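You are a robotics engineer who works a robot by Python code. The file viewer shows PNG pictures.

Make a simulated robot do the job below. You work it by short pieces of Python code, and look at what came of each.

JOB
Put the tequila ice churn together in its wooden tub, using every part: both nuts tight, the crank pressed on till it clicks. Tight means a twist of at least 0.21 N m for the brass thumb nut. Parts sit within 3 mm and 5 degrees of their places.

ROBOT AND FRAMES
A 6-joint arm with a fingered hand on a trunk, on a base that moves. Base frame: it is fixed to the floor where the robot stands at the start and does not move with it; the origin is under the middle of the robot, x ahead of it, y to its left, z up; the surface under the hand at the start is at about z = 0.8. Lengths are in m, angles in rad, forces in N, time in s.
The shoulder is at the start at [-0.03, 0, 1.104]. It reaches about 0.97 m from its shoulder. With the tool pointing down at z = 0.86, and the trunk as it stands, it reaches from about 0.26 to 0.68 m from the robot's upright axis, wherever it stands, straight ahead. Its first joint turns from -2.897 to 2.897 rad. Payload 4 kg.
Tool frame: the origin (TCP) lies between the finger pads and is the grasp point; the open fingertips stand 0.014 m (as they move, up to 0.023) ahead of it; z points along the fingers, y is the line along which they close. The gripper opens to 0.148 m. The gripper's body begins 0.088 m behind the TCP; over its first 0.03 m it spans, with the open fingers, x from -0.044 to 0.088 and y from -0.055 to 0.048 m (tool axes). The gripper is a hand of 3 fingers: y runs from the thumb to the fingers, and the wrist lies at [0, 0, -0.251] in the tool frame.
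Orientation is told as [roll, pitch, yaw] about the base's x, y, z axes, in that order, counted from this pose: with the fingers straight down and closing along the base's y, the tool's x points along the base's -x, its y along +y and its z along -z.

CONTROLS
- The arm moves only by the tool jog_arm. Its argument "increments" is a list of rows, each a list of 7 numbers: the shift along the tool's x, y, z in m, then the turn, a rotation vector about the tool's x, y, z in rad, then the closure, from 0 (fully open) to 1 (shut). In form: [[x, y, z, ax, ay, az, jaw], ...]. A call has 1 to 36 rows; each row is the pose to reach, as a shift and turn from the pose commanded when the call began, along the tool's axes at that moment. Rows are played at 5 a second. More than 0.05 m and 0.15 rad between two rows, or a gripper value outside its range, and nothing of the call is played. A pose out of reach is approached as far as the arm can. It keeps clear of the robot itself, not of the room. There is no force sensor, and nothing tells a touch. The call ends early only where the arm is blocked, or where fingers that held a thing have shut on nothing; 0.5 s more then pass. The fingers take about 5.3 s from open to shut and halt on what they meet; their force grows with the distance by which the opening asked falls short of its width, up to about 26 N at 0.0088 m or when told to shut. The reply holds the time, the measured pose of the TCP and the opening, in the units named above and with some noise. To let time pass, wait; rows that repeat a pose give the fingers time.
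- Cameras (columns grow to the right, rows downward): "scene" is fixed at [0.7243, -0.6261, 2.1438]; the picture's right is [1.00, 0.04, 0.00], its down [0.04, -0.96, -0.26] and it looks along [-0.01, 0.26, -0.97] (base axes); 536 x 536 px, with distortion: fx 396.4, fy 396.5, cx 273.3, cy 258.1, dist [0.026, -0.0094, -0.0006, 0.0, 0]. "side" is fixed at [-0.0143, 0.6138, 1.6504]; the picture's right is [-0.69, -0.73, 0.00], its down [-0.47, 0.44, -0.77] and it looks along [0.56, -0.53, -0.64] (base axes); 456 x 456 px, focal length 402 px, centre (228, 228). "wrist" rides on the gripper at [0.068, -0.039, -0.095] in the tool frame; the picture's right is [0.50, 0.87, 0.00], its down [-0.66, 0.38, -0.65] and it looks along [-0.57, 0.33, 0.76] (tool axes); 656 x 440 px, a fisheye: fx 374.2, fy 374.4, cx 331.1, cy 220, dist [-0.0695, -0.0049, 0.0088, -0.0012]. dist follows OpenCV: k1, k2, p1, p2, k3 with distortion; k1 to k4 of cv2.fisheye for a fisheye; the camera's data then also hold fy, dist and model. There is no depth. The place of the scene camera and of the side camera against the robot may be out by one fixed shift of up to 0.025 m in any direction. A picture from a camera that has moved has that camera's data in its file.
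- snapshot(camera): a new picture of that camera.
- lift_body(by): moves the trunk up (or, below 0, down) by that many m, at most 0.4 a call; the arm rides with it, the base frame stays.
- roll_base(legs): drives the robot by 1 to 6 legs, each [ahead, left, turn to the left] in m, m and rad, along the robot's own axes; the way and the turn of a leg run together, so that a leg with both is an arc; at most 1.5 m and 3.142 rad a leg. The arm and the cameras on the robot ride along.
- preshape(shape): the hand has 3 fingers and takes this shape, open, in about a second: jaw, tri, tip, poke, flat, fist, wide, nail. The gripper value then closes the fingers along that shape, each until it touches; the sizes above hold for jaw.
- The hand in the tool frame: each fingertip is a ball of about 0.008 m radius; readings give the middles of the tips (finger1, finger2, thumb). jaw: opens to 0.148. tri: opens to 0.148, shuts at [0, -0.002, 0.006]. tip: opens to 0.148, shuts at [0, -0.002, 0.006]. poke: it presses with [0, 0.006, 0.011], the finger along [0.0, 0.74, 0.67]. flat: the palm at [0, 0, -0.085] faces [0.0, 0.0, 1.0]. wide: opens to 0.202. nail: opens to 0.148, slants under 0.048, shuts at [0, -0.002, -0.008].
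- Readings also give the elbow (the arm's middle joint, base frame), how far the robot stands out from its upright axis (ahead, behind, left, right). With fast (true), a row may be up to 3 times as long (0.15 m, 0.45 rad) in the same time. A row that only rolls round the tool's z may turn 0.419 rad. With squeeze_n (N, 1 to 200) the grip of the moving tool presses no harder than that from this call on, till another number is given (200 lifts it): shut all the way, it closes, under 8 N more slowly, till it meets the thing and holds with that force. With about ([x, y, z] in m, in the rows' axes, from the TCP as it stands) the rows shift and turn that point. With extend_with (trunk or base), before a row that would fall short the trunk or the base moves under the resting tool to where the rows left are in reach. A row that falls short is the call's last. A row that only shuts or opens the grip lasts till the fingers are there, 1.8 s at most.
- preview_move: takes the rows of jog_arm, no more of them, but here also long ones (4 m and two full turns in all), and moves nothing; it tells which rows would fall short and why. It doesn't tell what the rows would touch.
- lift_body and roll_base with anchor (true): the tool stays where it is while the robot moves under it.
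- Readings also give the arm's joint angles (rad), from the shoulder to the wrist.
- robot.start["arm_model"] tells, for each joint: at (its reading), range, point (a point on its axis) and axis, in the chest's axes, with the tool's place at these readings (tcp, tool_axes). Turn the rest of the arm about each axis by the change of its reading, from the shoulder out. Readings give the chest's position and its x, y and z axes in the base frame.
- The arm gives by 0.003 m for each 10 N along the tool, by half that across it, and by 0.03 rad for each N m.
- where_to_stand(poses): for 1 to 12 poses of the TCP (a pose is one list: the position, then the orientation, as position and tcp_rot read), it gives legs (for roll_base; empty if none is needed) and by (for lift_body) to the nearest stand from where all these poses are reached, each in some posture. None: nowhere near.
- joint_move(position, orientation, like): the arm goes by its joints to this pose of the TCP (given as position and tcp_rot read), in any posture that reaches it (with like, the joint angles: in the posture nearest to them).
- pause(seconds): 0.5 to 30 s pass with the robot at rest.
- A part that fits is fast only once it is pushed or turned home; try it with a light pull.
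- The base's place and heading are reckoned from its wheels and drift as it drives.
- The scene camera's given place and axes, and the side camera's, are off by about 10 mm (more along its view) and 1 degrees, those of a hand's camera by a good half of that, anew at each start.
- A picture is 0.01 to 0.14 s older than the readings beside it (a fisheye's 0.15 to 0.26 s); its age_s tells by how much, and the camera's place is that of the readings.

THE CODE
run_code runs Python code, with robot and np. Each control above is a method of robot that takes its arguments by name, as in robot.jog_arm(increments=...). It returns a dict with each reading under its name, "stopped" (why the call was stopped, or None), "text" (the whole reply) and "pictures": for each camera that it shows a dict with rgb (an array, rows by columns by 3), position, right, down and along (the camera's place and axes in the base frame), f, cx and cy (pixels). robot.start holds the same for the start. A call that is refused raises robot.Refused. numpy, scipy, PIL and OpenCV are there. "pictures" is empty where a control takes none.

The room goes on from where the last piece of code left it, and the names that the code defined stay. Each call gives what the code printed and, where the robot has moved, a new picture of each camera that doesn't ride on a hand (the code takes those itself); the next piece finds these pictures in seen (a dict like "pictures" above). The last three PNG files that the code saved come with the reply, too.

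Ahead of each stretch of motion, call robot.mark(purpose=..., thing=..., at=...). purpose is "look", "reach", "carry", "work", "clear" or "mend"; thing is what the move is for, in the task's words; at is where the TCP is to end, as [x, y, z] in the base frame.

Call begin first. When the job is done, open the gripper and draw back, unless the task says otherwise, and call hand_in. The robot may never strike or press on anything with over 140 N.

Request:
begin()

```text
The code runs in /workdir/runs/start0.
clock: 0.0
position: [0.3393, 0.065, 1.0969]
tcp_rot: [0.0, 0.0, 0.001]
grip_width: 0.148
shape: jaw
fingertips: [[0.0715, 0.041, 0.0057], [-0.0706, 0.0403, 0.0059], [-0.0006, -0.0821, 0.0059]]
joint angles: [-0.197, -0.112, 0.0, 2.023, -0.033, 1.082, -1.36]
elbow: [0.0237, 0.0001, 1.4752]
trunk travel left (down, up): [-0.255, 0.062]
robot x, y, heading: [0.0001, -0.0015, 0.001]
stands out: [0.422, 0.29, 0.348, 0.26]
chest position: [-0.0597, 0.0, 1.1093]
chest axes: [[0.9886, 0.0, -0.1503], [0.0, 1.0, 0.0], [0.1503, 0.0, 0.9886]]
at 0 s; pictures: scene, side
```

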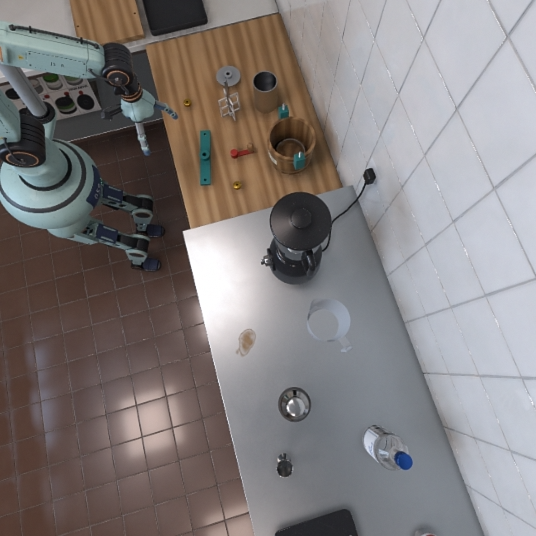

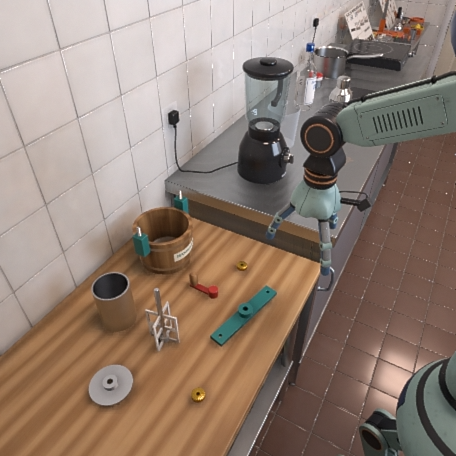

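```python
from PIL import Image
import cv2
print(robot.start.keys())
print({k:v for k,v in robot.start.items() if k not in('pictures',)})
P=robot.start['pictures']
for k,v in P.items(): print(k,{a:b for a,b in v.items() if a!='rgb'})
def crop(p,box,s,name):
    rgb=p['rgb'] if isinstance(p,dict) else p
    im=Image.fromarray(np.asarray(rgb).astype('uint8')).crop(box); im=im.resize((im.width*s,im.height*s),Image.BICUBIC); im.save(name)
crop(P['scene'],(170,50,330,210),6,'a.png')
crop(P['side'],(70,180,300,420),4,'b.png')
w=robot.snapshot(camera='wrist')
W0=w['pictures']['wrist']
print({a:b for a,b in W0.items() if a!='rgb'})
crop(W0,(0,0,656,440),2,'c.png')
```

```text
dict_keys(['stopped', 'text', 'clock', 'position', 'tcp_rot', 'grip_width', 'shape', 'fingertips', 'joint angles', 'elbow', 'trunk travel left (down, up)', 'robot x, y, heading', 'stands out', 'chest position', 'chest axes', 'pictures', 'arm_model'])
{'stopped': None, 'text': 'clock: 0.0\nposition: [0.3393, 0.065, 1.0969]\ntcp_rot: [0.0, 0.0, 0.001]\ngrip_width: 0.148\nshape: jaw\nfingertips: [[0.0715, 0.041, 0.0057], [-0.0706, 0.0403, 0.0059], [-0.0006, -0.0821, 0.0059]]\njoint angles: [-0.197, -0.112, 0.0, 2.023, -0.033, 1.082, -1.36]\nelbow: [0.0237, 0.0001, 1.4752]\ntrunk travel left (down, up): [-0.255, 0.062]\nrobot x, y, heading: [0.0001, -0.0015, 0.001]\nstands out: [0.422, 0.29, 0.348, 0.26]\nchest position: [-0.0597, 0.0, 1.1093]\nchest axes: [[0.9886, 0.0, -0.1503], [0.0, 1.0, 0.0], [0.1503, 0.0, 0.9886]]', 'clock': 0.0, 'position': [0.3393, 0.065, 1.0969], 'tcp_rot': [0.0, 0.0, 0.001], 'grip_width': 0.148, 'shape': 'jaw', 'fingertips': [[0.0715, 0.041, 0.0057], [-0.0706, 0.0403, 0.0059], [-0.0006, -0.0821, 0.0059]], 'joint angles': [-0.197, -0.112, 0.0, 2.023, -0.033, 1.082, -1.36], 'elbow': [0.0237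, 0.0001, 1.4752], 'trunk travel left (down, up)': [-0.255, 0.062], 'robot x, y, heading': [0.0001, -0.0015, 0.001], 'stands out': [0.422, 0.29, 0.348, 0.26], 'chest position': [-0.0597, 0.0, 1.1093], 'chest axes': [[0.9886, 0.0, -0.1503], [0.0, 1.0, 0.0], [0.1503, 0.0, 0.9886]], 'arm_model': {'at': [-0.19757, -0.11153, 0.0, 2.02371, -0.03368, 1.08176, -1.35961], 'range': [[-2.86234, 2.86234], [-1.46608, 2.05949], [0.0, 0.0], [0.03491, 2.56563], [-2.86234, 2.86234], [-2.00713, 2.00713], [-3.00197, 3.00197]], 'point': [[0.03, 0.0, -0.1675], [0.03, 0.0, 0.0], [0.0177, -0.0025, 0.1116], [0.0262, -0.0008, 0.3763], [0.1409, 0.0222, 0.3751], [0.358, 0.0656, 0.2964], [0.3685, 0.0656, 0.2272]], 'axis': [[0.0, 0.0, -1.0], [-0.1962, 0.9806, 0.0], [0.0, 0.0, 0.0], [-0.1962, 0.9806, 0.0], [0.924, 0.1849, -0.3347], [-0.2072, 0.9778, -0.0317], [0.1503, -0.0002, -0.9886]], 'slides': [False, False, False, False, False, False, False], 'tcp': [0.3957, 0.0656, 0.0486], 'tool_axes': [[-0.9886, 0.0001, -0.1503], [0.0001, 1.0, -0.0002], [0.1503, -0.0002, -0.9886]]}}
scene {'position': array([ 0.7243, -0.6261,  2.1438]), 'right': array([0.9993, 0.0368, 0.    ]), 'down': array([ 0.0355, -0.9646, -0.2612]), 'along': array([-0.0096,  0.2611, -0.9653]), 'f': 396.4, 'cx': 273.3, 'cy': 258.1, 'fy': 396.5, 'dist': array([ 0.026 , -0.0094, -0.0006,  0.    ,  0.    ]), 'model': 'radial', 'age_s': 0.021}
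wrist {'position': array([0.2702, 0.026 , 1.1897]), 'right': array([-5.005e-01,  8.658e-01, -2.000e-04]), 'down': array([0.6547, 0.3787, 0.6542]), 'along': array([ 0.5664,  0.3273, -0.7563]), 'f': 374.2, 'cx': 331.1, 'cy': 220.0, 'fy': 374.4, 'dist': array([-0.0695, -0.0049,  0.0088, -0.0012]), 'model': 'fisheye', 'age_s': 0.186}
side {'position': array([-0.0143,  0.6138,  1.6504]), 'right': array([-0.685 , -0.7285,  0.    ]), 'down': array([-0.4676,  0.4397, -0.7668]), 'along': array([ 0.5586, -0.5253, -0.6419]), 'f': 401.9, 'cx': 228.0, 'cy': 228.0, 'age_s': 0.045}
{'position': array([0.2702, 0.026 , 1.1897]), 'right': array([-5.005e-01,  8.658e-01, -2.000e-04]), 'down': array([0.6547, 0.3787, 0.6542]), 'along': array([ 0.5664,  0.3273, -0.7563]), 'f': 374.2, 'cx': 331.1, 'cy': 220.0, 'fy': 374.4, 'dist': array([-0.0695, -0.0049,  0.0088, -0.0012]), 'model': 'fisheye', 'age_s': 0.186}
at 0 s; pictures: a.png, b.png, c.png
```

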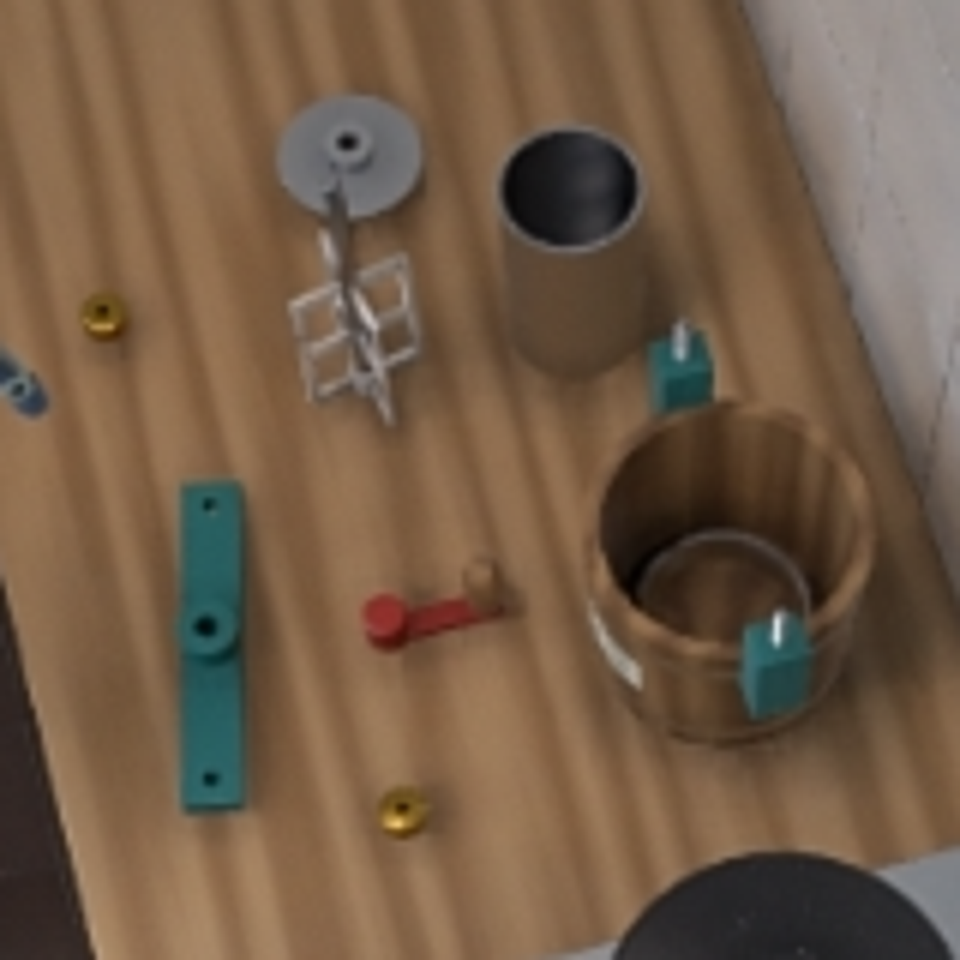

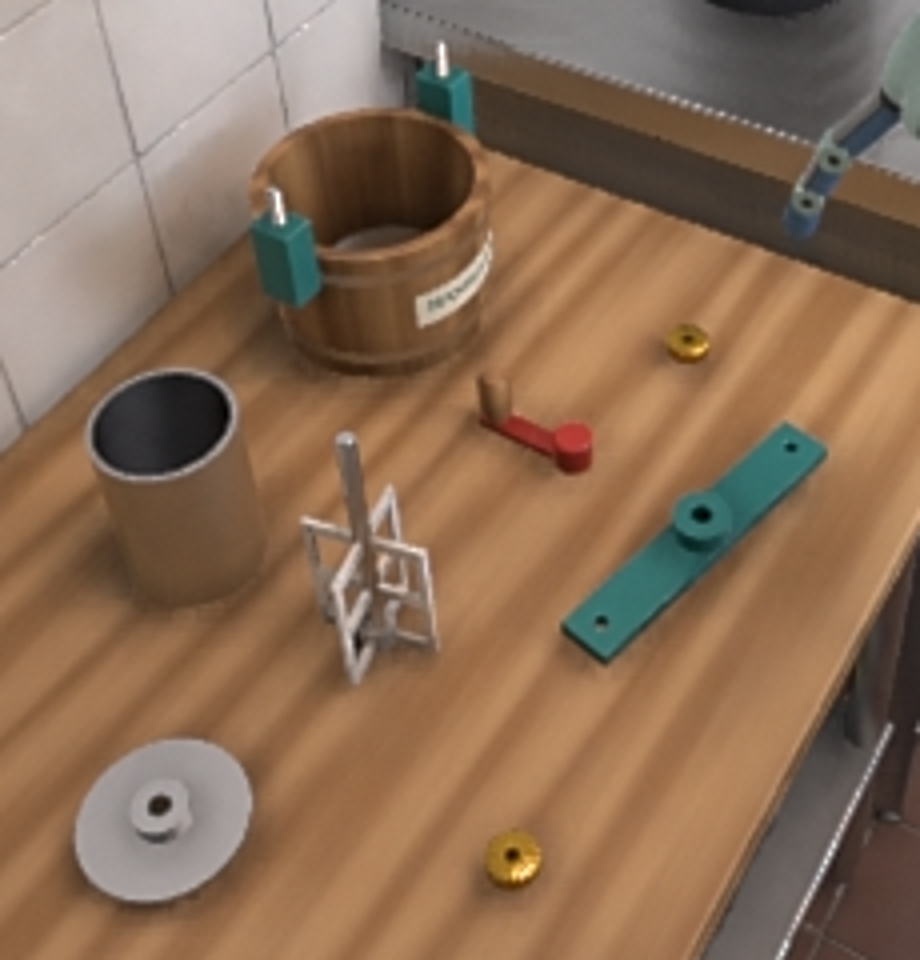

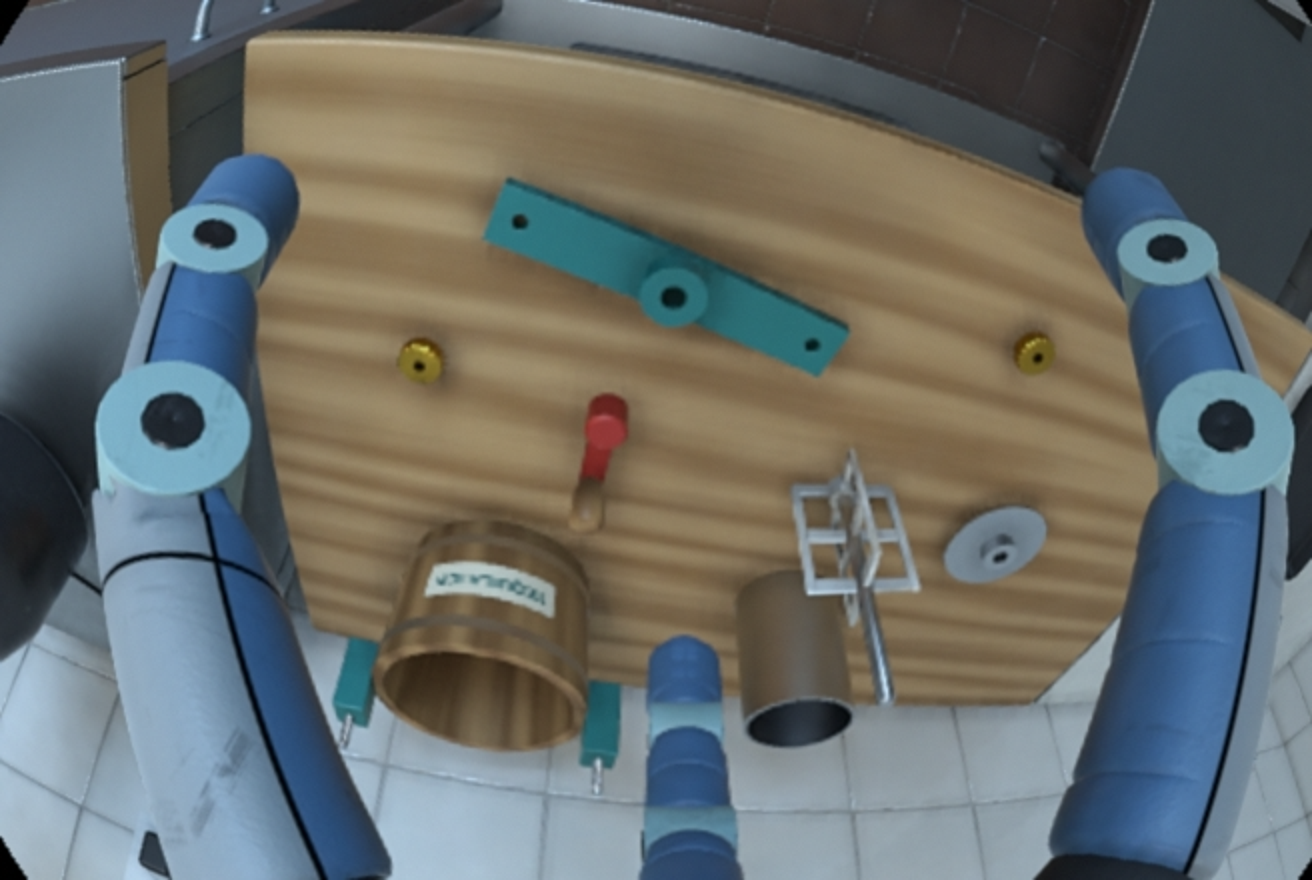

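```python
from scipy.spatial.transform import Rotation as Rot
from scipy.optimize import least_squares
import pickle,time
def snap(cam,n=6):
    ims=[];ps=[];rs=[]
    for i in range(n):
        r=robot.snapshot(camera=cam); p=r['pictures'][cam]; ims.append(p['rgb'].astype(float)); ps.append(p); rs.append(r)
    q=dict(ps[-1]); q['rgb']=np.mean(ims,0)
    for k in('position','right','down','along'): q[k]=np.mean([p[k] for p in ps],0)
    q['std']=np.std(ims,0).mean(); q['reply']={k:v for k,v in rs[-1].items() if k!='pictures'}
    q['pstd']=np.std([p['position'] for p in ps],0)
    return q
t=time.time()
S0=snap('scene',12);D0=snap('side',12);W0=snap('wrist',12)
print(time.time()-t,S0['std'],D0['std'],W0['std'],W0['pstd'],W0['reply'])
def Rc(p):
    R=np.array([p['right'],p['down'],p['along']]).T
    u,s,vt=np.linalg.svd(R); return u@vt
def projc(p,Xc):
    Xc=np.atleast_2d(Xc); x=Xc[:,0]/Xc[:,2]; y=Xc[:,1]/Xc[:,2]
    m=p.get('model'); 
    if m=='fisheye':
        r=np.hypot(Xc[:,0],Xc[:,1])+1e-12; th=np.arctan2(r,Xc[:,2]); k=p['dist']
        td=th*(1+k[0]*th**2+k[1]*th**4+k[2]*th**6+k[3]*th**8); x=Xc[:,0]/r*td; y=Xc[:,1]/r*td
    elif m=='radial':
        k1,k2,p1,p2,k3=p['dist']; r2=x*x+y*y; d=1+k1*r2+k2*r2**2+k3*r2**3
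        x,y=x*d+2*p1*x*y+p2*(r2+2*x*x), y*d+p1*(r2+2*y*y)+2*p2*x*y
    return np.stack([p['f']*x+p['cx'],p.get('fy',p['f'])*y+p['cy']],1)
def proj(p,X): return projc(p,(np.atleast_2d(X)-p['position'])@Rc(p))
def rayc(p,uv):
    uv=np.atleast_2d(np.array(uv,float)); K=np.array([[p['f'],0,p['cx']],[0,p.get('fy',p['f']),p['cy']],[0,0,1]])
    m=p.get('model')
    if m=='fisheye': n=cv2.fisheye.undistortPoints(uv[None],K,np.array(p['dist']))[0]
    elif m=='radial': n=cv2.undistortPoints(uv[:,None],K,np.array(p['dist']))[:,0]
    else: n=(uv-K[:2,2])/p['f']
    d=np.c_[n,np.ones(len(n))]; return d/np.linalg.norm(d,axis=1)[:,None]
def ray(p,uv): return rayc(p,uv)@Rc(p).T
def onz(p,uv,z):
    d=ray(p,uv); return p['position']+d*((z-p['position'][2])/d[:,2])[:,None]
def tri(obs):
    A=np.zeros((3,3));b=np.zeros(3)
    for p,uv in obs:
        d=ray(p,uv)[0];M=np.eye(3)-np.outer(d,d);A+=M;b+=M@p['position']
    X=np.linalg.solve(A,b); return X,[np.round(proj(p,X)[0]-uv,1) for p,uv in obs]
from PIL import ImageDraw
def zoom(p,box,s,name=None,pts=None,grid=10,gain=1.0,lines=None):
    rgb=np.clip(np.asarray(p['rgb'],float)*gain,0,255)
    x0,y0,x1,y1=box
    M=np.array([[1/s,0,x0],[0,1/s,y0]],float)
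    im=cv2.warpAffine(rgb.astype('float32'),M,(int((x1-x0)*s),int((y1-y0)*s)),flags=cv2.INTER_CUBIC|cv2.WARP_INVERSE_MAP)
    im=Image.fromarray(np.clip(im,0,255).astype('uint8')); d=ImageDraw.Draw(im)
    if grid:
        for x in range(int(np.ceil(x0/grid))*grid,int(x1),grid): d.line([((x-x0)*s,0),((x-x0)*s,6)],fill='yellow'); d.text(((x-x0)*s+2,6),str(x),fill='yellow')
        for y in range(int(np.ceil(y0/grid))*grid,int(y1),grid): d.line([(0,(y-y0)*s),(6,(y-y0)*s)],fill='yellow'); d.text((8,(y-y0)*s-4),str(y),fill='yellow')
    if pts is not None:
        for u,v in pts: d.ellipse([(u-x0)*s-1,(v-y0)*s-1,(u-x0)*s+1,(v-y0)*s+1],fill=(255,0,255))
    if lines is not None:
        for L in lines: d.line([((u-x0)*s,(v-y0)*s) for u,v in L],fill=(0,255,0))
    if name: im.save(name)
    return im
np.set_printoptions(precision=4,suppress=True,linewidth=150)
zoom(S0,(175,55,325,205),8,'a.png');zoom(D0,(80,180,290,410),5,'b.png');zoom(W0,(150,70,550,410),3,'c.png')
```

```text
17.264235496520996 0.7240119991164699 0.75283402813321 4.819967459651885 [0.0000000e+00 6.9388939e-18 0.0000000e+00] {'stopped': None, 'text': 'taken', 'taken': ''}
at 0 s; pictures: a.png, b.png, c.png
```

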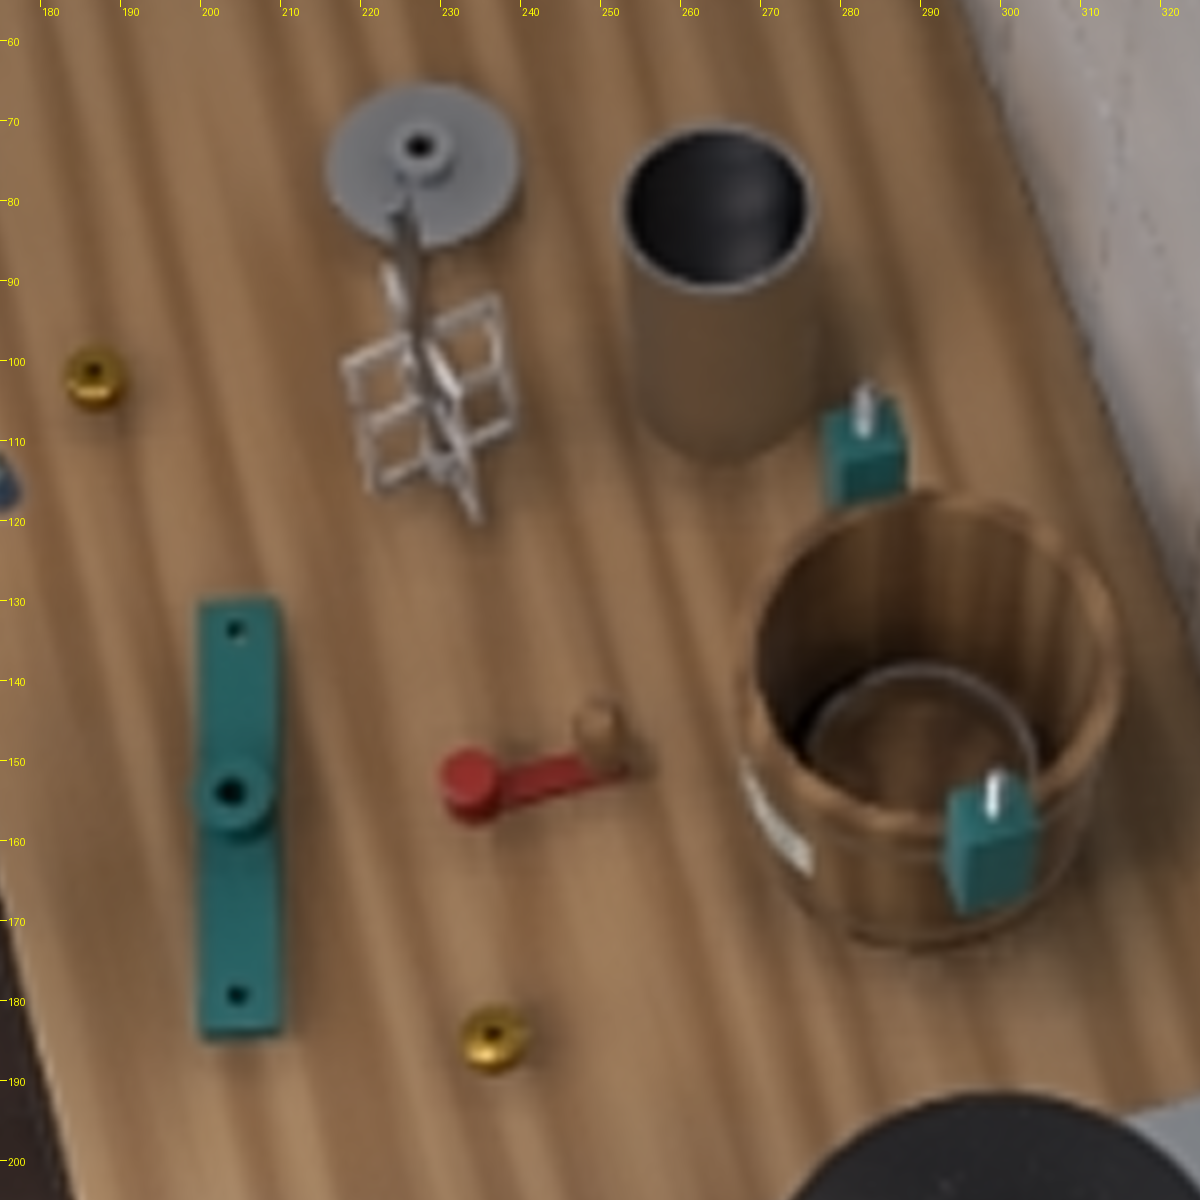

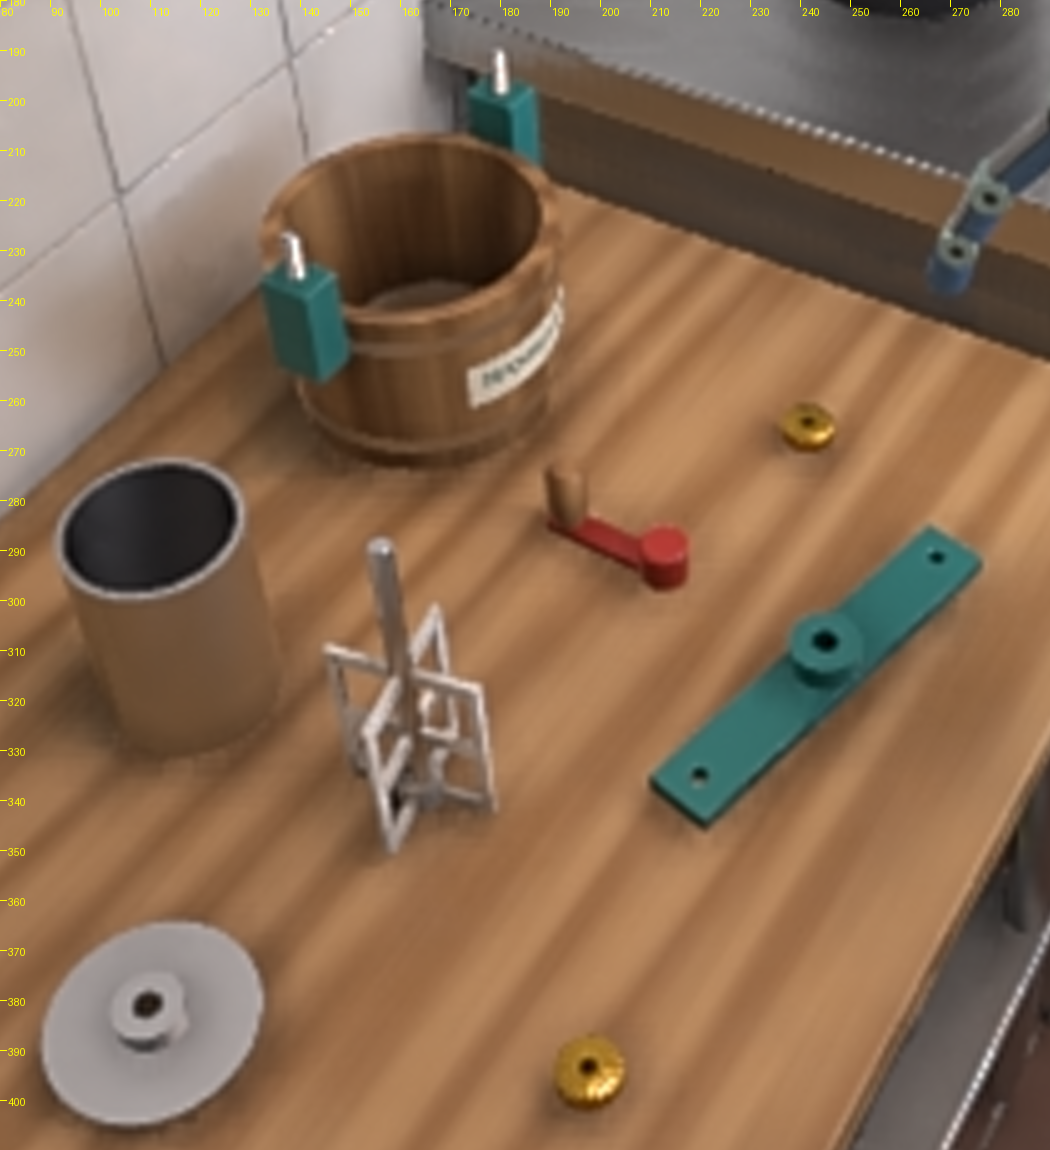

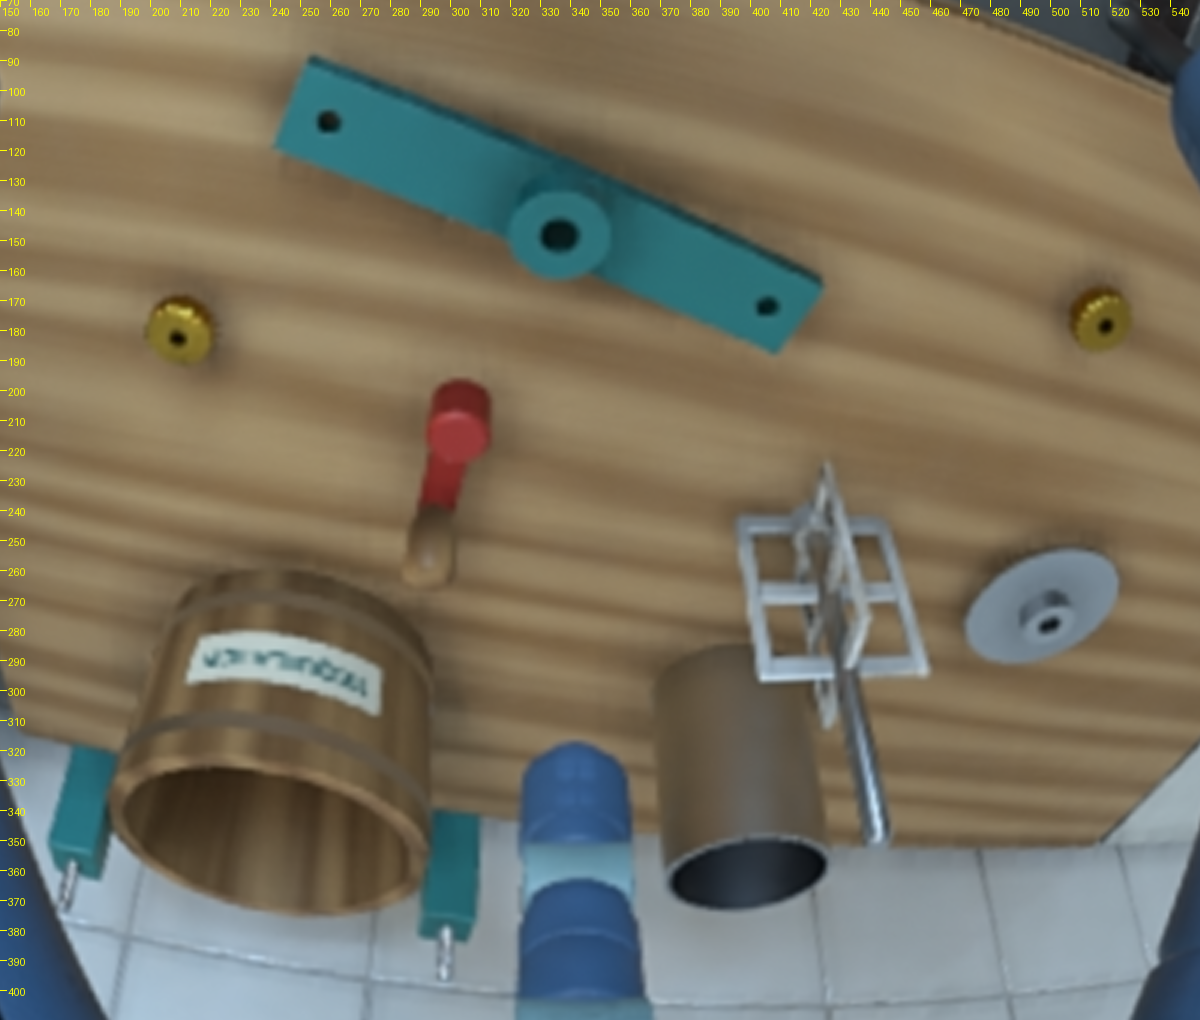

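```python
R0=np.diag([-1.,1,-1])
def Rt(rpy): return Rot.from_euler('xyz',rpy).as_matrix()@R0
def rpy_of(R): return Rot.from_matrix(R@R0.T).as_euler('xyz')
st=robot.start
Rtool=Rt(st['tcp_rot']); 
camT=Rtool.T@(W0['position']-np.array(st['position'])); camR=Rtool.T@Rc(W0)
print(camT,camR)
V={'S':S0,'D':D0,'W0':W0}
OBS={
'nutA':{'S':(236.6,184.25),'D':(241.6,264.4),'W0':(209.3,182.7)},
'nutB':{'S':(186.7,101.4),'D':(197.8,393.2),'W0':(518.7,178.7)},
'bh1':{'S':(204.6,179.4),'D':(267.3,291.4),'W0':(259.7,110.5)},
'bh2':{'S':(204.4,133.7),'D':(219.9,335.1),'W0':(405.7,172.2)},
'bc':{'S':(203.8,153.9),'D':(245,308.2),'W0':(336.5,148.3)},
'lid':{'S':(227.4,73.3),'D':(109.5,380.9),'W0':(499.8,278.2)},
'hub':{'S':(233.6,152.1),'D':(212.8,289.2),'W0':(302.3,215.3)},
's1t':{'S':(299.4,151.7),'D':(180,190.4),'W0':(171.3,373.0)},
's1b':{'S':(299.1,156.5),'D':(180.4,198.4),'W0':(174.3,358)},
's2t':{'S':(283.1,103.7),'D':(138,227.2),'W0':(298.3,395.5)},
's2b':{'S':(283,109),'D':(139.4,235),'W0':(298.7,380)},
'dtop':{'S':(225.1,78.1),'D':(156.2,289.2),'W0':(442.7,349.3)},
'cantop':{'S':(264.5,80.9),'D':(110.2,285.6),'W0':(398.7,361.5)},
}
for k,o in OBS.items():
    print(k,*tri([(V[c],np.array(uv)) for c,uv in o.items()]))
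def corr(p,d):
    q=dict(p); R=Rc(p); q['position']=p['position']+R@d[:3]; R2=R@Rot.from_rotvec(d[3:6]).as_matrix()
    q['right'],q['down'],q['along']=R2.T; return q
def BA0():
    names=list(OBS); X0=np.array([tri([(V[c],np.array(uv)) for c,uv in OBS[k].items()])[0] for k in names])
    def cams(x): return {c:corr(p,x[0:6] if c[0]=='S' else x[6:12] if c[0]=='D' else x[12:18]) for c,p in V.items()}
    def f(x):
        C=cams(x);X=x[18:].reshape(-1,3);r=[]
        for i,k in enumerate(names):
            for c,uv in OBS[k].items(): r+=list((proj(C[c],X[i])[0]-uv)/0.35)
        r+=list(x[:12]/np.tile([.012,.012,.016,.012,.012,.012],2))+list(x[12:18]/np.array([.003,.003,.004,.006,.006,.006]))
        return np.array(r)
    s=least_squares(f,np.r_[np.zeros(18),X0.ravel()]); print(s.cost,s.x[:18].reshape(3,6))
    return cams(s.x),dict(zip(names,s.x[18:].reshape(-1,3)))
C,X=BA0()
for k in X: print(k,X[k])
print(np.linalg.norm(X['bh1']-X['bh2']),np.linalg.norm(X['s1t']-X['s2t']))
```

```text
[ 0.0691 -0.0389 -0.0928] [[ 0.4996 -0.6551 -0.5668]
 [ 0.8662  0.378   0.3267]
 [ 0.0002 -0.6542  0.7563]]
nutA [0.5682 0.015  0.8141] [array([ 0.5, -1.8]), array([-0.9, -0.3]), array([-3.5, -6. ])]
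nutB [0.3544 0.3586 0.8146] [array([ 0.5, -2.4]), array([-0.4, -1.8]), array([-1.7, -7.4])]
bh1 [0.4494 0.033  0.8081] [array([ 0.8, -1.8]), array([-0.9, -0.2]), array([-3.8, -7.2])]
bh2 [0.4335 0.2219 0.8107] [array([ 0.6, -2.1]), array([-0.5, -1.2]), array([-2.1, -7.3])]
bc [0.4413 0.1277 0.8259] [array([ 0.6, -2. ]), array([-0.7, -0.8]), array([-3.2, -7.6])]
lid [0.5054 0.4834 0.8236] [array([ 0.6, -2. ]), array([ 0.6, -2.1]), array([ 0.1, -5. ])]
hub [0.55   0.1418 0.8214] [array([ 0.5, -1.9]), array([-0.5, -0.9]), array([-2.4, -6.3])]
s1t [0.7848 0.055  0.9853] [array([ 0.1, -1.7]), array([-0.3, -0.1]), array([-2.8, -3.1])]
s1b [0.7862 0.0545 0.9573] [array([ 0.3, -1.9]), array([-0.1, -0.5]), array([-2.4, -3.9])]
s2t [0.727  0.2341 0.9852] [array([ 0.4, -1.9]), array([ 0.7, -0.5]), array([-1.4, -3.2])]
s2b [0.7276 0.2337 0.9584] [array([ 0.4, -2.1]), array([ 0.8, -0.7]), array([-1.4, -3.7])]
dtop [0.5245 0.3232 0.9849] [array([ 0.2, -0.8]), array([-0. , -1.6]), array([ 0.9, -3.8])]
cantop [0.6575 0.3698 0.9246] [array([ 0.4, -1.6]), array([ 0.7, -1.6]), array([ 0.3, -3.9])]
19.65663692045182 [[ 0.0061 -0.0013  0.0047  0.0078  0.0006  0.0043]
 [-0.0066 -0.0011  0.0018  0.0009 -0.0026  0.0072]
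 [ 0.     -0.0005 -0.0011  0.0003 -0.0011 -0.003 ]]
nutA [0.5738 0.0212 0.8156]
nutB [0.3601 0.3672 0.8156]
bh1 [0.4547 0.0394 0.8098]
bh2 [0.4399 0.2294 0.8108]
bc [0.4472 0.1345 0.8264]
lid [0.5129 0.4924 0.8237]
hub [0.5569 0.1483 0.8218]
s1t [0.7918 0.0601 0.9867]
s1b [0.7932 0.0596 0.9594]
s2t [0.7354 0.2405 0.9862]
s2b [0.736  0.2402 0.9595]
dtop [0.5321 0.3305 0.9841]
cantop [0.6664 0.3773 0.9249]
0.1904925318590959 0.18901828363738063
at 0 s; pictures: none, as the robot has not moved
```

```python
poses=[[0.666,0.377,0.905,0,0,0.3],[0.666,0.377,1.1,0,0,0.3],[0.764,0.15,1.14,0,0,0.3],[0.764,0.15,0.915,0,0,0.3],[0.513,0.492,0.815,0,0,0.3],[0.447,0.134,0.82,0,0,0.3],[0.36,0.367,0.81,0,0,0.3],[0.574,0.021,0.81,0,0,0.3],[0.793,0.06,0.97,0,0,0.3],[0.793,0.06,1.03,0,0,0.3]]
print(robot.where_to_stand(poses=poses))
print('edge',onz(C['S'],[(146,47),(190,228),(279,14),(340,187)],0.803))
zoom(S0,(0,0,260,300),4,'a.png',grid=20);zoom(D0,(236,60,456,456),3,'b.png',grid=20)
```

```text
{'stopped': None, 'text': 'legs: [[0.15, 0.15, 0.0], [0.0, 0.0, 1.571]]\nby: 0.0', 'legs': [[0.15, 0.15, 0.0], [0.0, 0.0, 1.571]], 'by': 0.0, 'pictures': {}}
edge [[ 0.1708  0.6232  0.803 ]
 [ 0.4164 -0.1488  0.803 ]
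 [ 0.7068  0.8083  0.803 ]
 [ 0.9537  0.0285  0.803 ]]
at 0 s; pictures: scene, side, a.png, b.png
```

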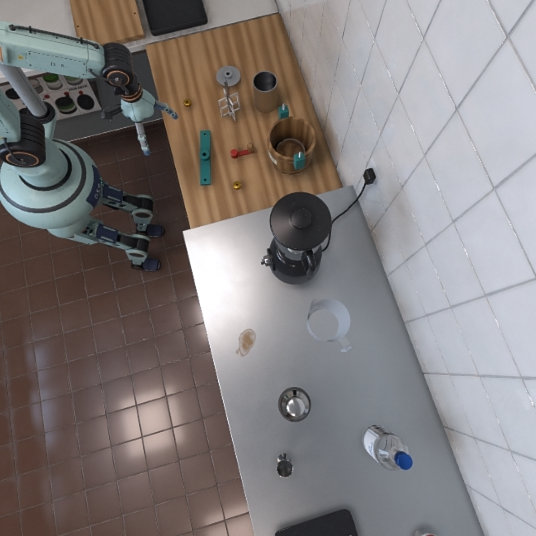

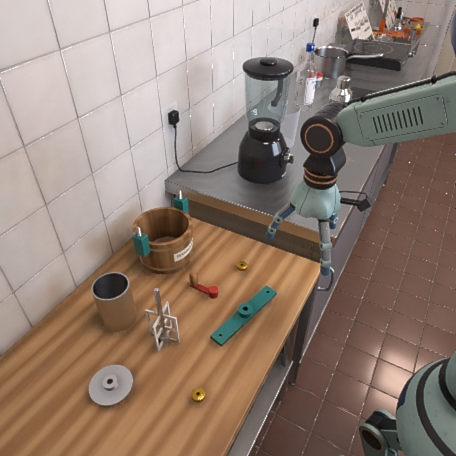

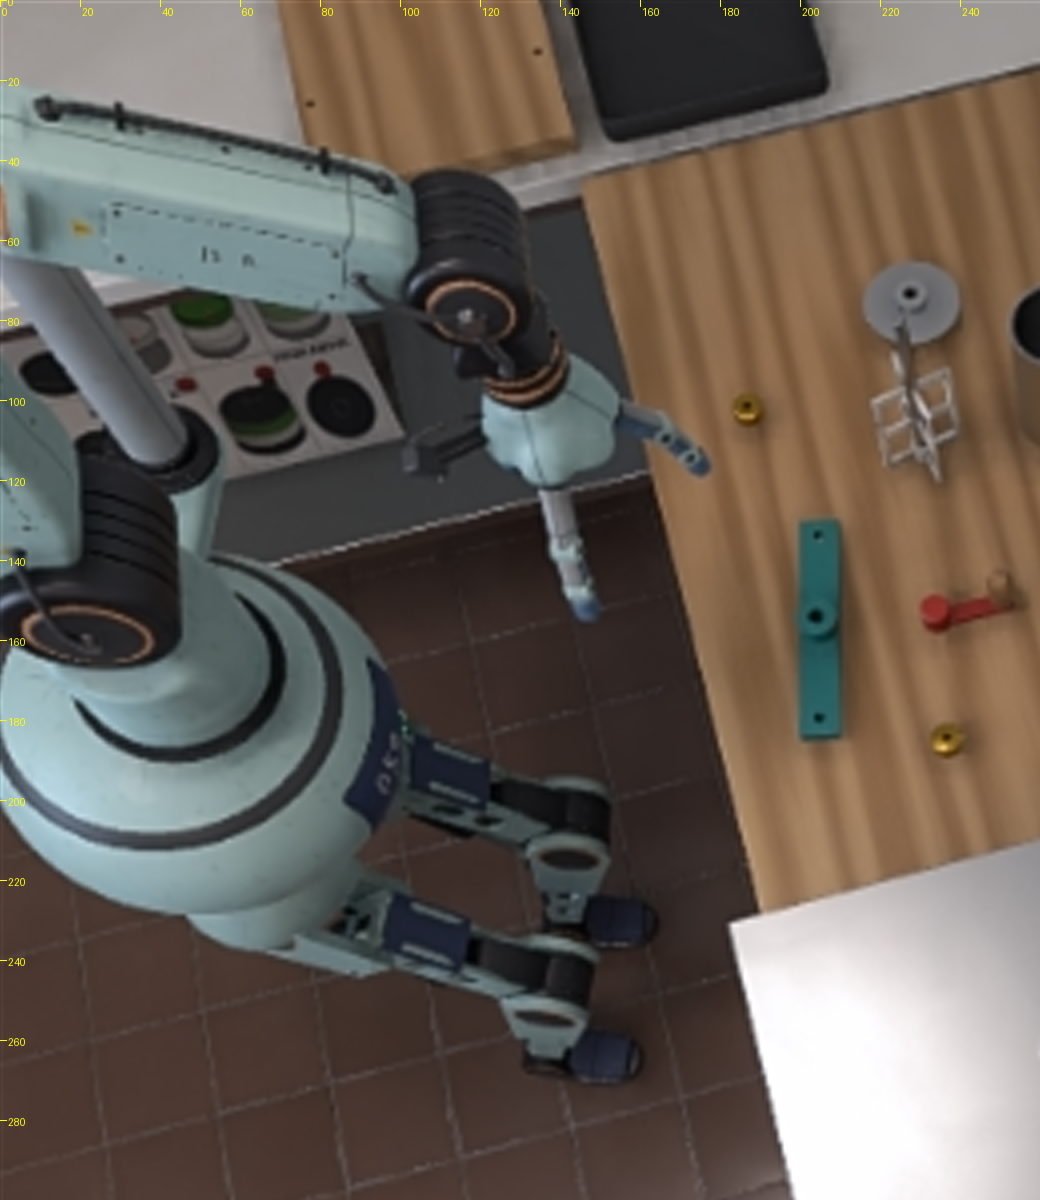

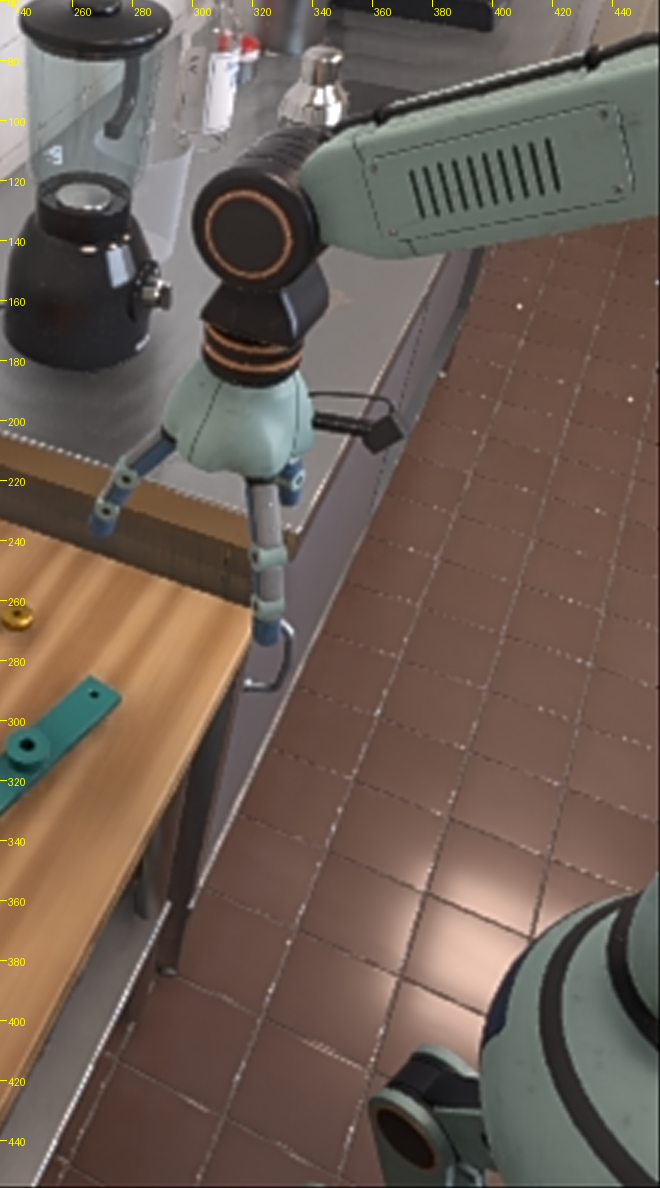

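```python
for ps in ([poses[2]],[poses[3]],[poses[8]],[poses[0]],[poses[0],poses[3],poses[8],poses[4]],[poses[2],poses[8]],[[0.764,0.15,1.12,0,0,0.3],poses[0],poses[9],poses[4]]):
    print(ps,robot.where_to_stand(poses=ps)['text'])
print('knee',tri([(C['S'],np.array((142,197))),(C['D'],np.array((366,437)))]))
for z in (0.03,0.3,0.35,0.4,0.45,0.5): print(z,onz(C['S'],[(152.5,202),(149.5,241),(164,230),(160,264)],z).round(3).tolist())
print('leg foot',onz(C['D'],[(291,384)],0.0))
n=np.array([0.953,0.303,0])
for z in (0.1,0.15,0.2,0.25,0.3): 
    q=onz(C['D'],[(291,362),(248,455)],z); print(z,q.round(3).tolist(),q@n)
print('torso',onz(C['S'],[(99,185)],0.83),onz(C['D'],[(396,420)],0.83))
```

```text
[[0.764, 0.15, 1.14, 0, 0, 0.3]] legs: [[0.225, 0.075, 0.0]]
by: 0.0
[[0.764, 0.15, 0.915, 0, 0, 0.3]] legs: [[0.225, 0.075, 0.0]]
by: 0.0
[[0.793, 0.06, 0.97, 0, 0, 0.3]] legs: [[0.225, 0.075, 0.0]]
by: 0.0
[[0.666, 0.377, 0.905, 0, 0, 0.3]] legs: [[0.225, 0.075, 0.0]]
by: 0.0
[[0.666, 0.377, 0.905, 0, 0, 0.3], [0.764, 0.15, 0.915, 0, 0, 0.3], [0.793, 0.06, 0.97, 0, 0, 0.3], [0.513, 0.492, 0.815, 0, 0, 0.3]] legs: [[0.225, 0.075, 0.0]]
by: 0.0
[[0.764, 0.15, 1.14, 0, 0, 0.3], [0.793, 0.06, 0.97, 0, 0, 0.3]] legs: [[0.225, 0.075, 0.0]]
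by: 0.0
[[0.764, 0.15, 1.12, 0, 0, 0.3], [0.666, 0.377, 0.905, 0, 0, 0.3], [0.793, 0.06, 1.03, 0, 0, 0.3], [0.513, 0.492, 0.815, 0, 0, 0.3]] legs: [[0.225, 0.075, 0.0]]
by: 0.0
knee (array([0.1086, 0.0631, 0.5541]), [array([-7.3,  2.2]), array([-12.6,  -3.7])])
0.03 [[0.007, 0.276, 0.03], [0.016, 0.041, 0.03], [0.09, 0.109, 0.03], [0.089, -0.089, 0.03]]
0.3 [[0.099, 0.161, 0.3], [0.108, -0.044, 0.3], [0.172, 0.015, 0.3], [0.171, -0.157, 0.3]]
0.35 [[0.116, 0.14, 0.35], [0.125, -0.059, 0.35], [0.187, -0.002, 0.35], [0.186, -0.17, 0.35]]
0.4 [[0.134, 0.118, 0.4], [0.142, -0.075, 0.4], [0.202, -0.02, 0.4], [0.202, -0.183, 0.4]]
0.45 [[0.151, 0.097, 0.45], [0.158, -0.091, 0.45], [0.218, -0.037, 0.45], [0.217, -0.195, 0.45]]
0.5 [[0.168, 0.076, 0.5], [0.175, -0.107, 0.5], [0.233, -0.054, 0.5], [0.232, -0.208, 0.5]]
leg foot [[ 0.4722 -0.1993  0.    ]]
0.1 [[0.508, -0.228, 0.1], [0.375, 0.172, 0.1]] [0.415  0.4091]
0.15 [[0.491, -0.2, 0.15], [0.362, 0.186, 0.15]] [0.4074 0.4017]
0.2 [[0.475, -0.173, 0.2], [0.35, 0.2, 0.2]] [0.3998 0.3943]
0.25 [[0.458, -0.146, 0.25], [0.338, 0.215, 0.25]] [0.3922 0.3869]
0.3 [[0.441, -0.119, 0.3], [0.325, 0.229, 0.3]] [0.3846 0.3795]
torso [[ 0.0824 -0.006   0.83  ]] [[0.0346 0.118  0.83  ]]
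at 0 s; pictures: scene, side
```

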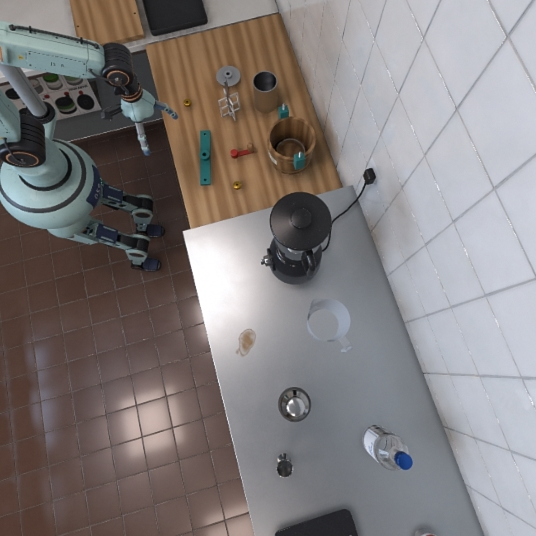

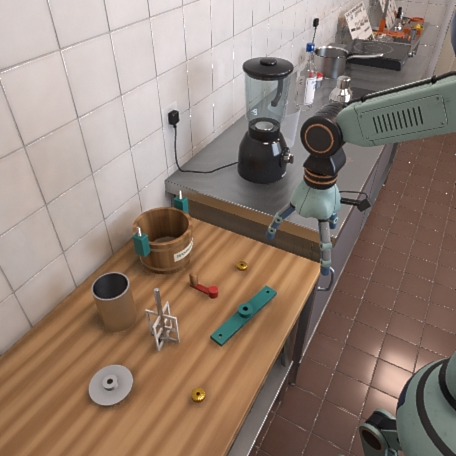

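```python
AM=st['arm_model']; qa=np.array(AM['at']); rng=np.array(AM['range'])
def fk(q):
    p=np.array(AM['tcp'],float); R=np.array(AM['tool_axes']).T if False else np.array(AM['tool_axes'])
    R=np.array(st['chest axes'])@Rt(st['tcp_rot'])
    for i in range(6,-1,-1):
        a=np.array(AM['axis'][i],float)
        if not a.any(): continue
        Q=Rot.from_rotvec(a/np.linalg.norm(a)*(q[i]-qa[i])).as_matrix(); c=np.array(AM['point'][i]); p=c+Q@(p-c); R=Q@R
    return p,R
def ik(P,R,cp,cR,q0=qa):
    idx=[0,1,3,4,5,6]
    def f(x):
        q=np.zeros(7);q[idx]=x;p,r=fk(q); return np.r_[cp+cR@p-P,0.3*Rot.from_matrix(cR@r@R.T).as_rotvec()]
    s=least_squares(f,np.array(q0)[idx],bounds=(rng[idx,0],rng[idx,1])); return s.x,np.linalg.norm(s.fun)
for b in [(0.165,0.08,0.3),(0.17,0.06,0.0)]:
    Rb=Rot.from_euler('z',b[2]).as_matrix(); cp=Rb@np.array(st['chest position'])+[b[0],b[1],0]; cR=Rb@np.array(st['chest axes']).T
    print(b)
    for ps in poses:
        q,e=ik(np.array(ps[:3]),Rt([0,0,-0.22]),cp,cR); print(ps[:3],q.round(2),round(e,4))
def circ(c,r,n=48):
    t=np.linspace(0,2*np.pi,n+1); return np.array(c)+np.c_[r*np.cos(t),r*np.sin(t),0*t]
tubc=(X['s1b']+X['s2b'])/2
def model():
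    return [circ(X['cantop'],0.044),circ([*X['cantop'][:2],0.803],0.044),circ([*tubc[:2],0.922],0.08),circ([*tubc[:2],0.82],0.054),circ(X['lid'],0.015),circ([*X['lid'][:2],0.81],0.047),circ(X['bc'],0.019),circ(X['hub'],0.013),circ(X['nutA']-[0,0,.002],0.015),circ(X['nutB']-[0,0,.002],0.015),circ(X['dtop'],0.005),circ([*X['dtop'][:2],0.803],0.037)]
zoom(S0,(175,55,325,205),8,'a.png',lines=[proj(C['S'],L) for L in model()]);zoom(D0,(80,180,290,410),5,'b.png',lines=[proj(C['D'],L) for L in model()]);zoom(W0,(150,70,550,410),3,'c.png',lines=[proj(C['W0'],L) for L in model()])
```

```text
(0.165, 0.08, 0.3)
[0.666, 0.377, 0.905] [-0.23  0.7   1.33 -0.04  0.96 -0.8 ] 0.0
[0.666, 0.377, 1.1] [-0.24  0.53  1.06 -0.04  1.4  -0.81] 0.0
[0.764, 0.15, 1.14] [ 0.19  0.62  0.79  0.03  1.59 -1.24] 0.0
[0.764, 0.15, 0.915] [ 0.18  0.75  1.21  0.03  1.04 -1.24] 0.0
[0.513, 0.492, 0.815] [-0.54  0.77  1.56 -0.12  0.69 -0.42] 0.0
[0.447, 0.134, 0.82] [ 0.1   0.39  2.44  0.09  0.16 -1.24] 0.0
[0.36, 0.367, 0.81] [-0.62  0.5   2.27 -0.34  0.26 -0.1 ] 0.0
[0.574, 0.021, 0.81] [ 0.41  0.57  2.04  0.15  0.4  -1.6 ] 0.0
[0.793, 0.06, 0.97] [ 0.33  0.77  1.01  0.05  1.22 -1.39] 0.0
[0.793, 0.06, 1.03] [ 0.33  0.73  0.91  0.05  1.36 -1.39] 0.0
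(0.17, 0.06, 0.0)
[0.666, 0.377, 0.905] [-0.55  0.73  1.32 -0.1   0.97 -0.75] 0.0
[0.666, 0.377, 1.1] [-0.58  0.56  1.05 -0.08  1.41 -0.76] 0.0
[0.764, 0.15, 1.14] [-0.16  0.61  0.81 -0.02  1.58 -1.2 ] 0.0
[0.764, 0.15, 0.915] [-0.15  0.74  1.22 -0.03  1.03 -1.19] 0.0
[0.513, 0.492, 0.815] [-0.86  0.81  1.53 -0.18  0.71 -0.37] 0.0
[0.447, 0.134, 0.82] [-0.24  0.39  2.45 -0.23  0.16 -0.89] 0.0
[0.36, 0.367, 0.81] [-0.94  0.54  2.25 -0.44  0.29  0.01] 0.0
[0.574, 0.021, 0.81] [ 0.09  0.55  2.05  0.03  0.39 -1.47] 0.0
[0.793, 0.06, 0.97] [-0.    0.75  1.04 -0.    1.21 -1.35] 0.0
[0.793, 0.06, 1.03] [-0.    0.71  0.94 -0.    1.34 -1.35] 0.0
at 0 s; pictures: a.png, b.png, c.png
```

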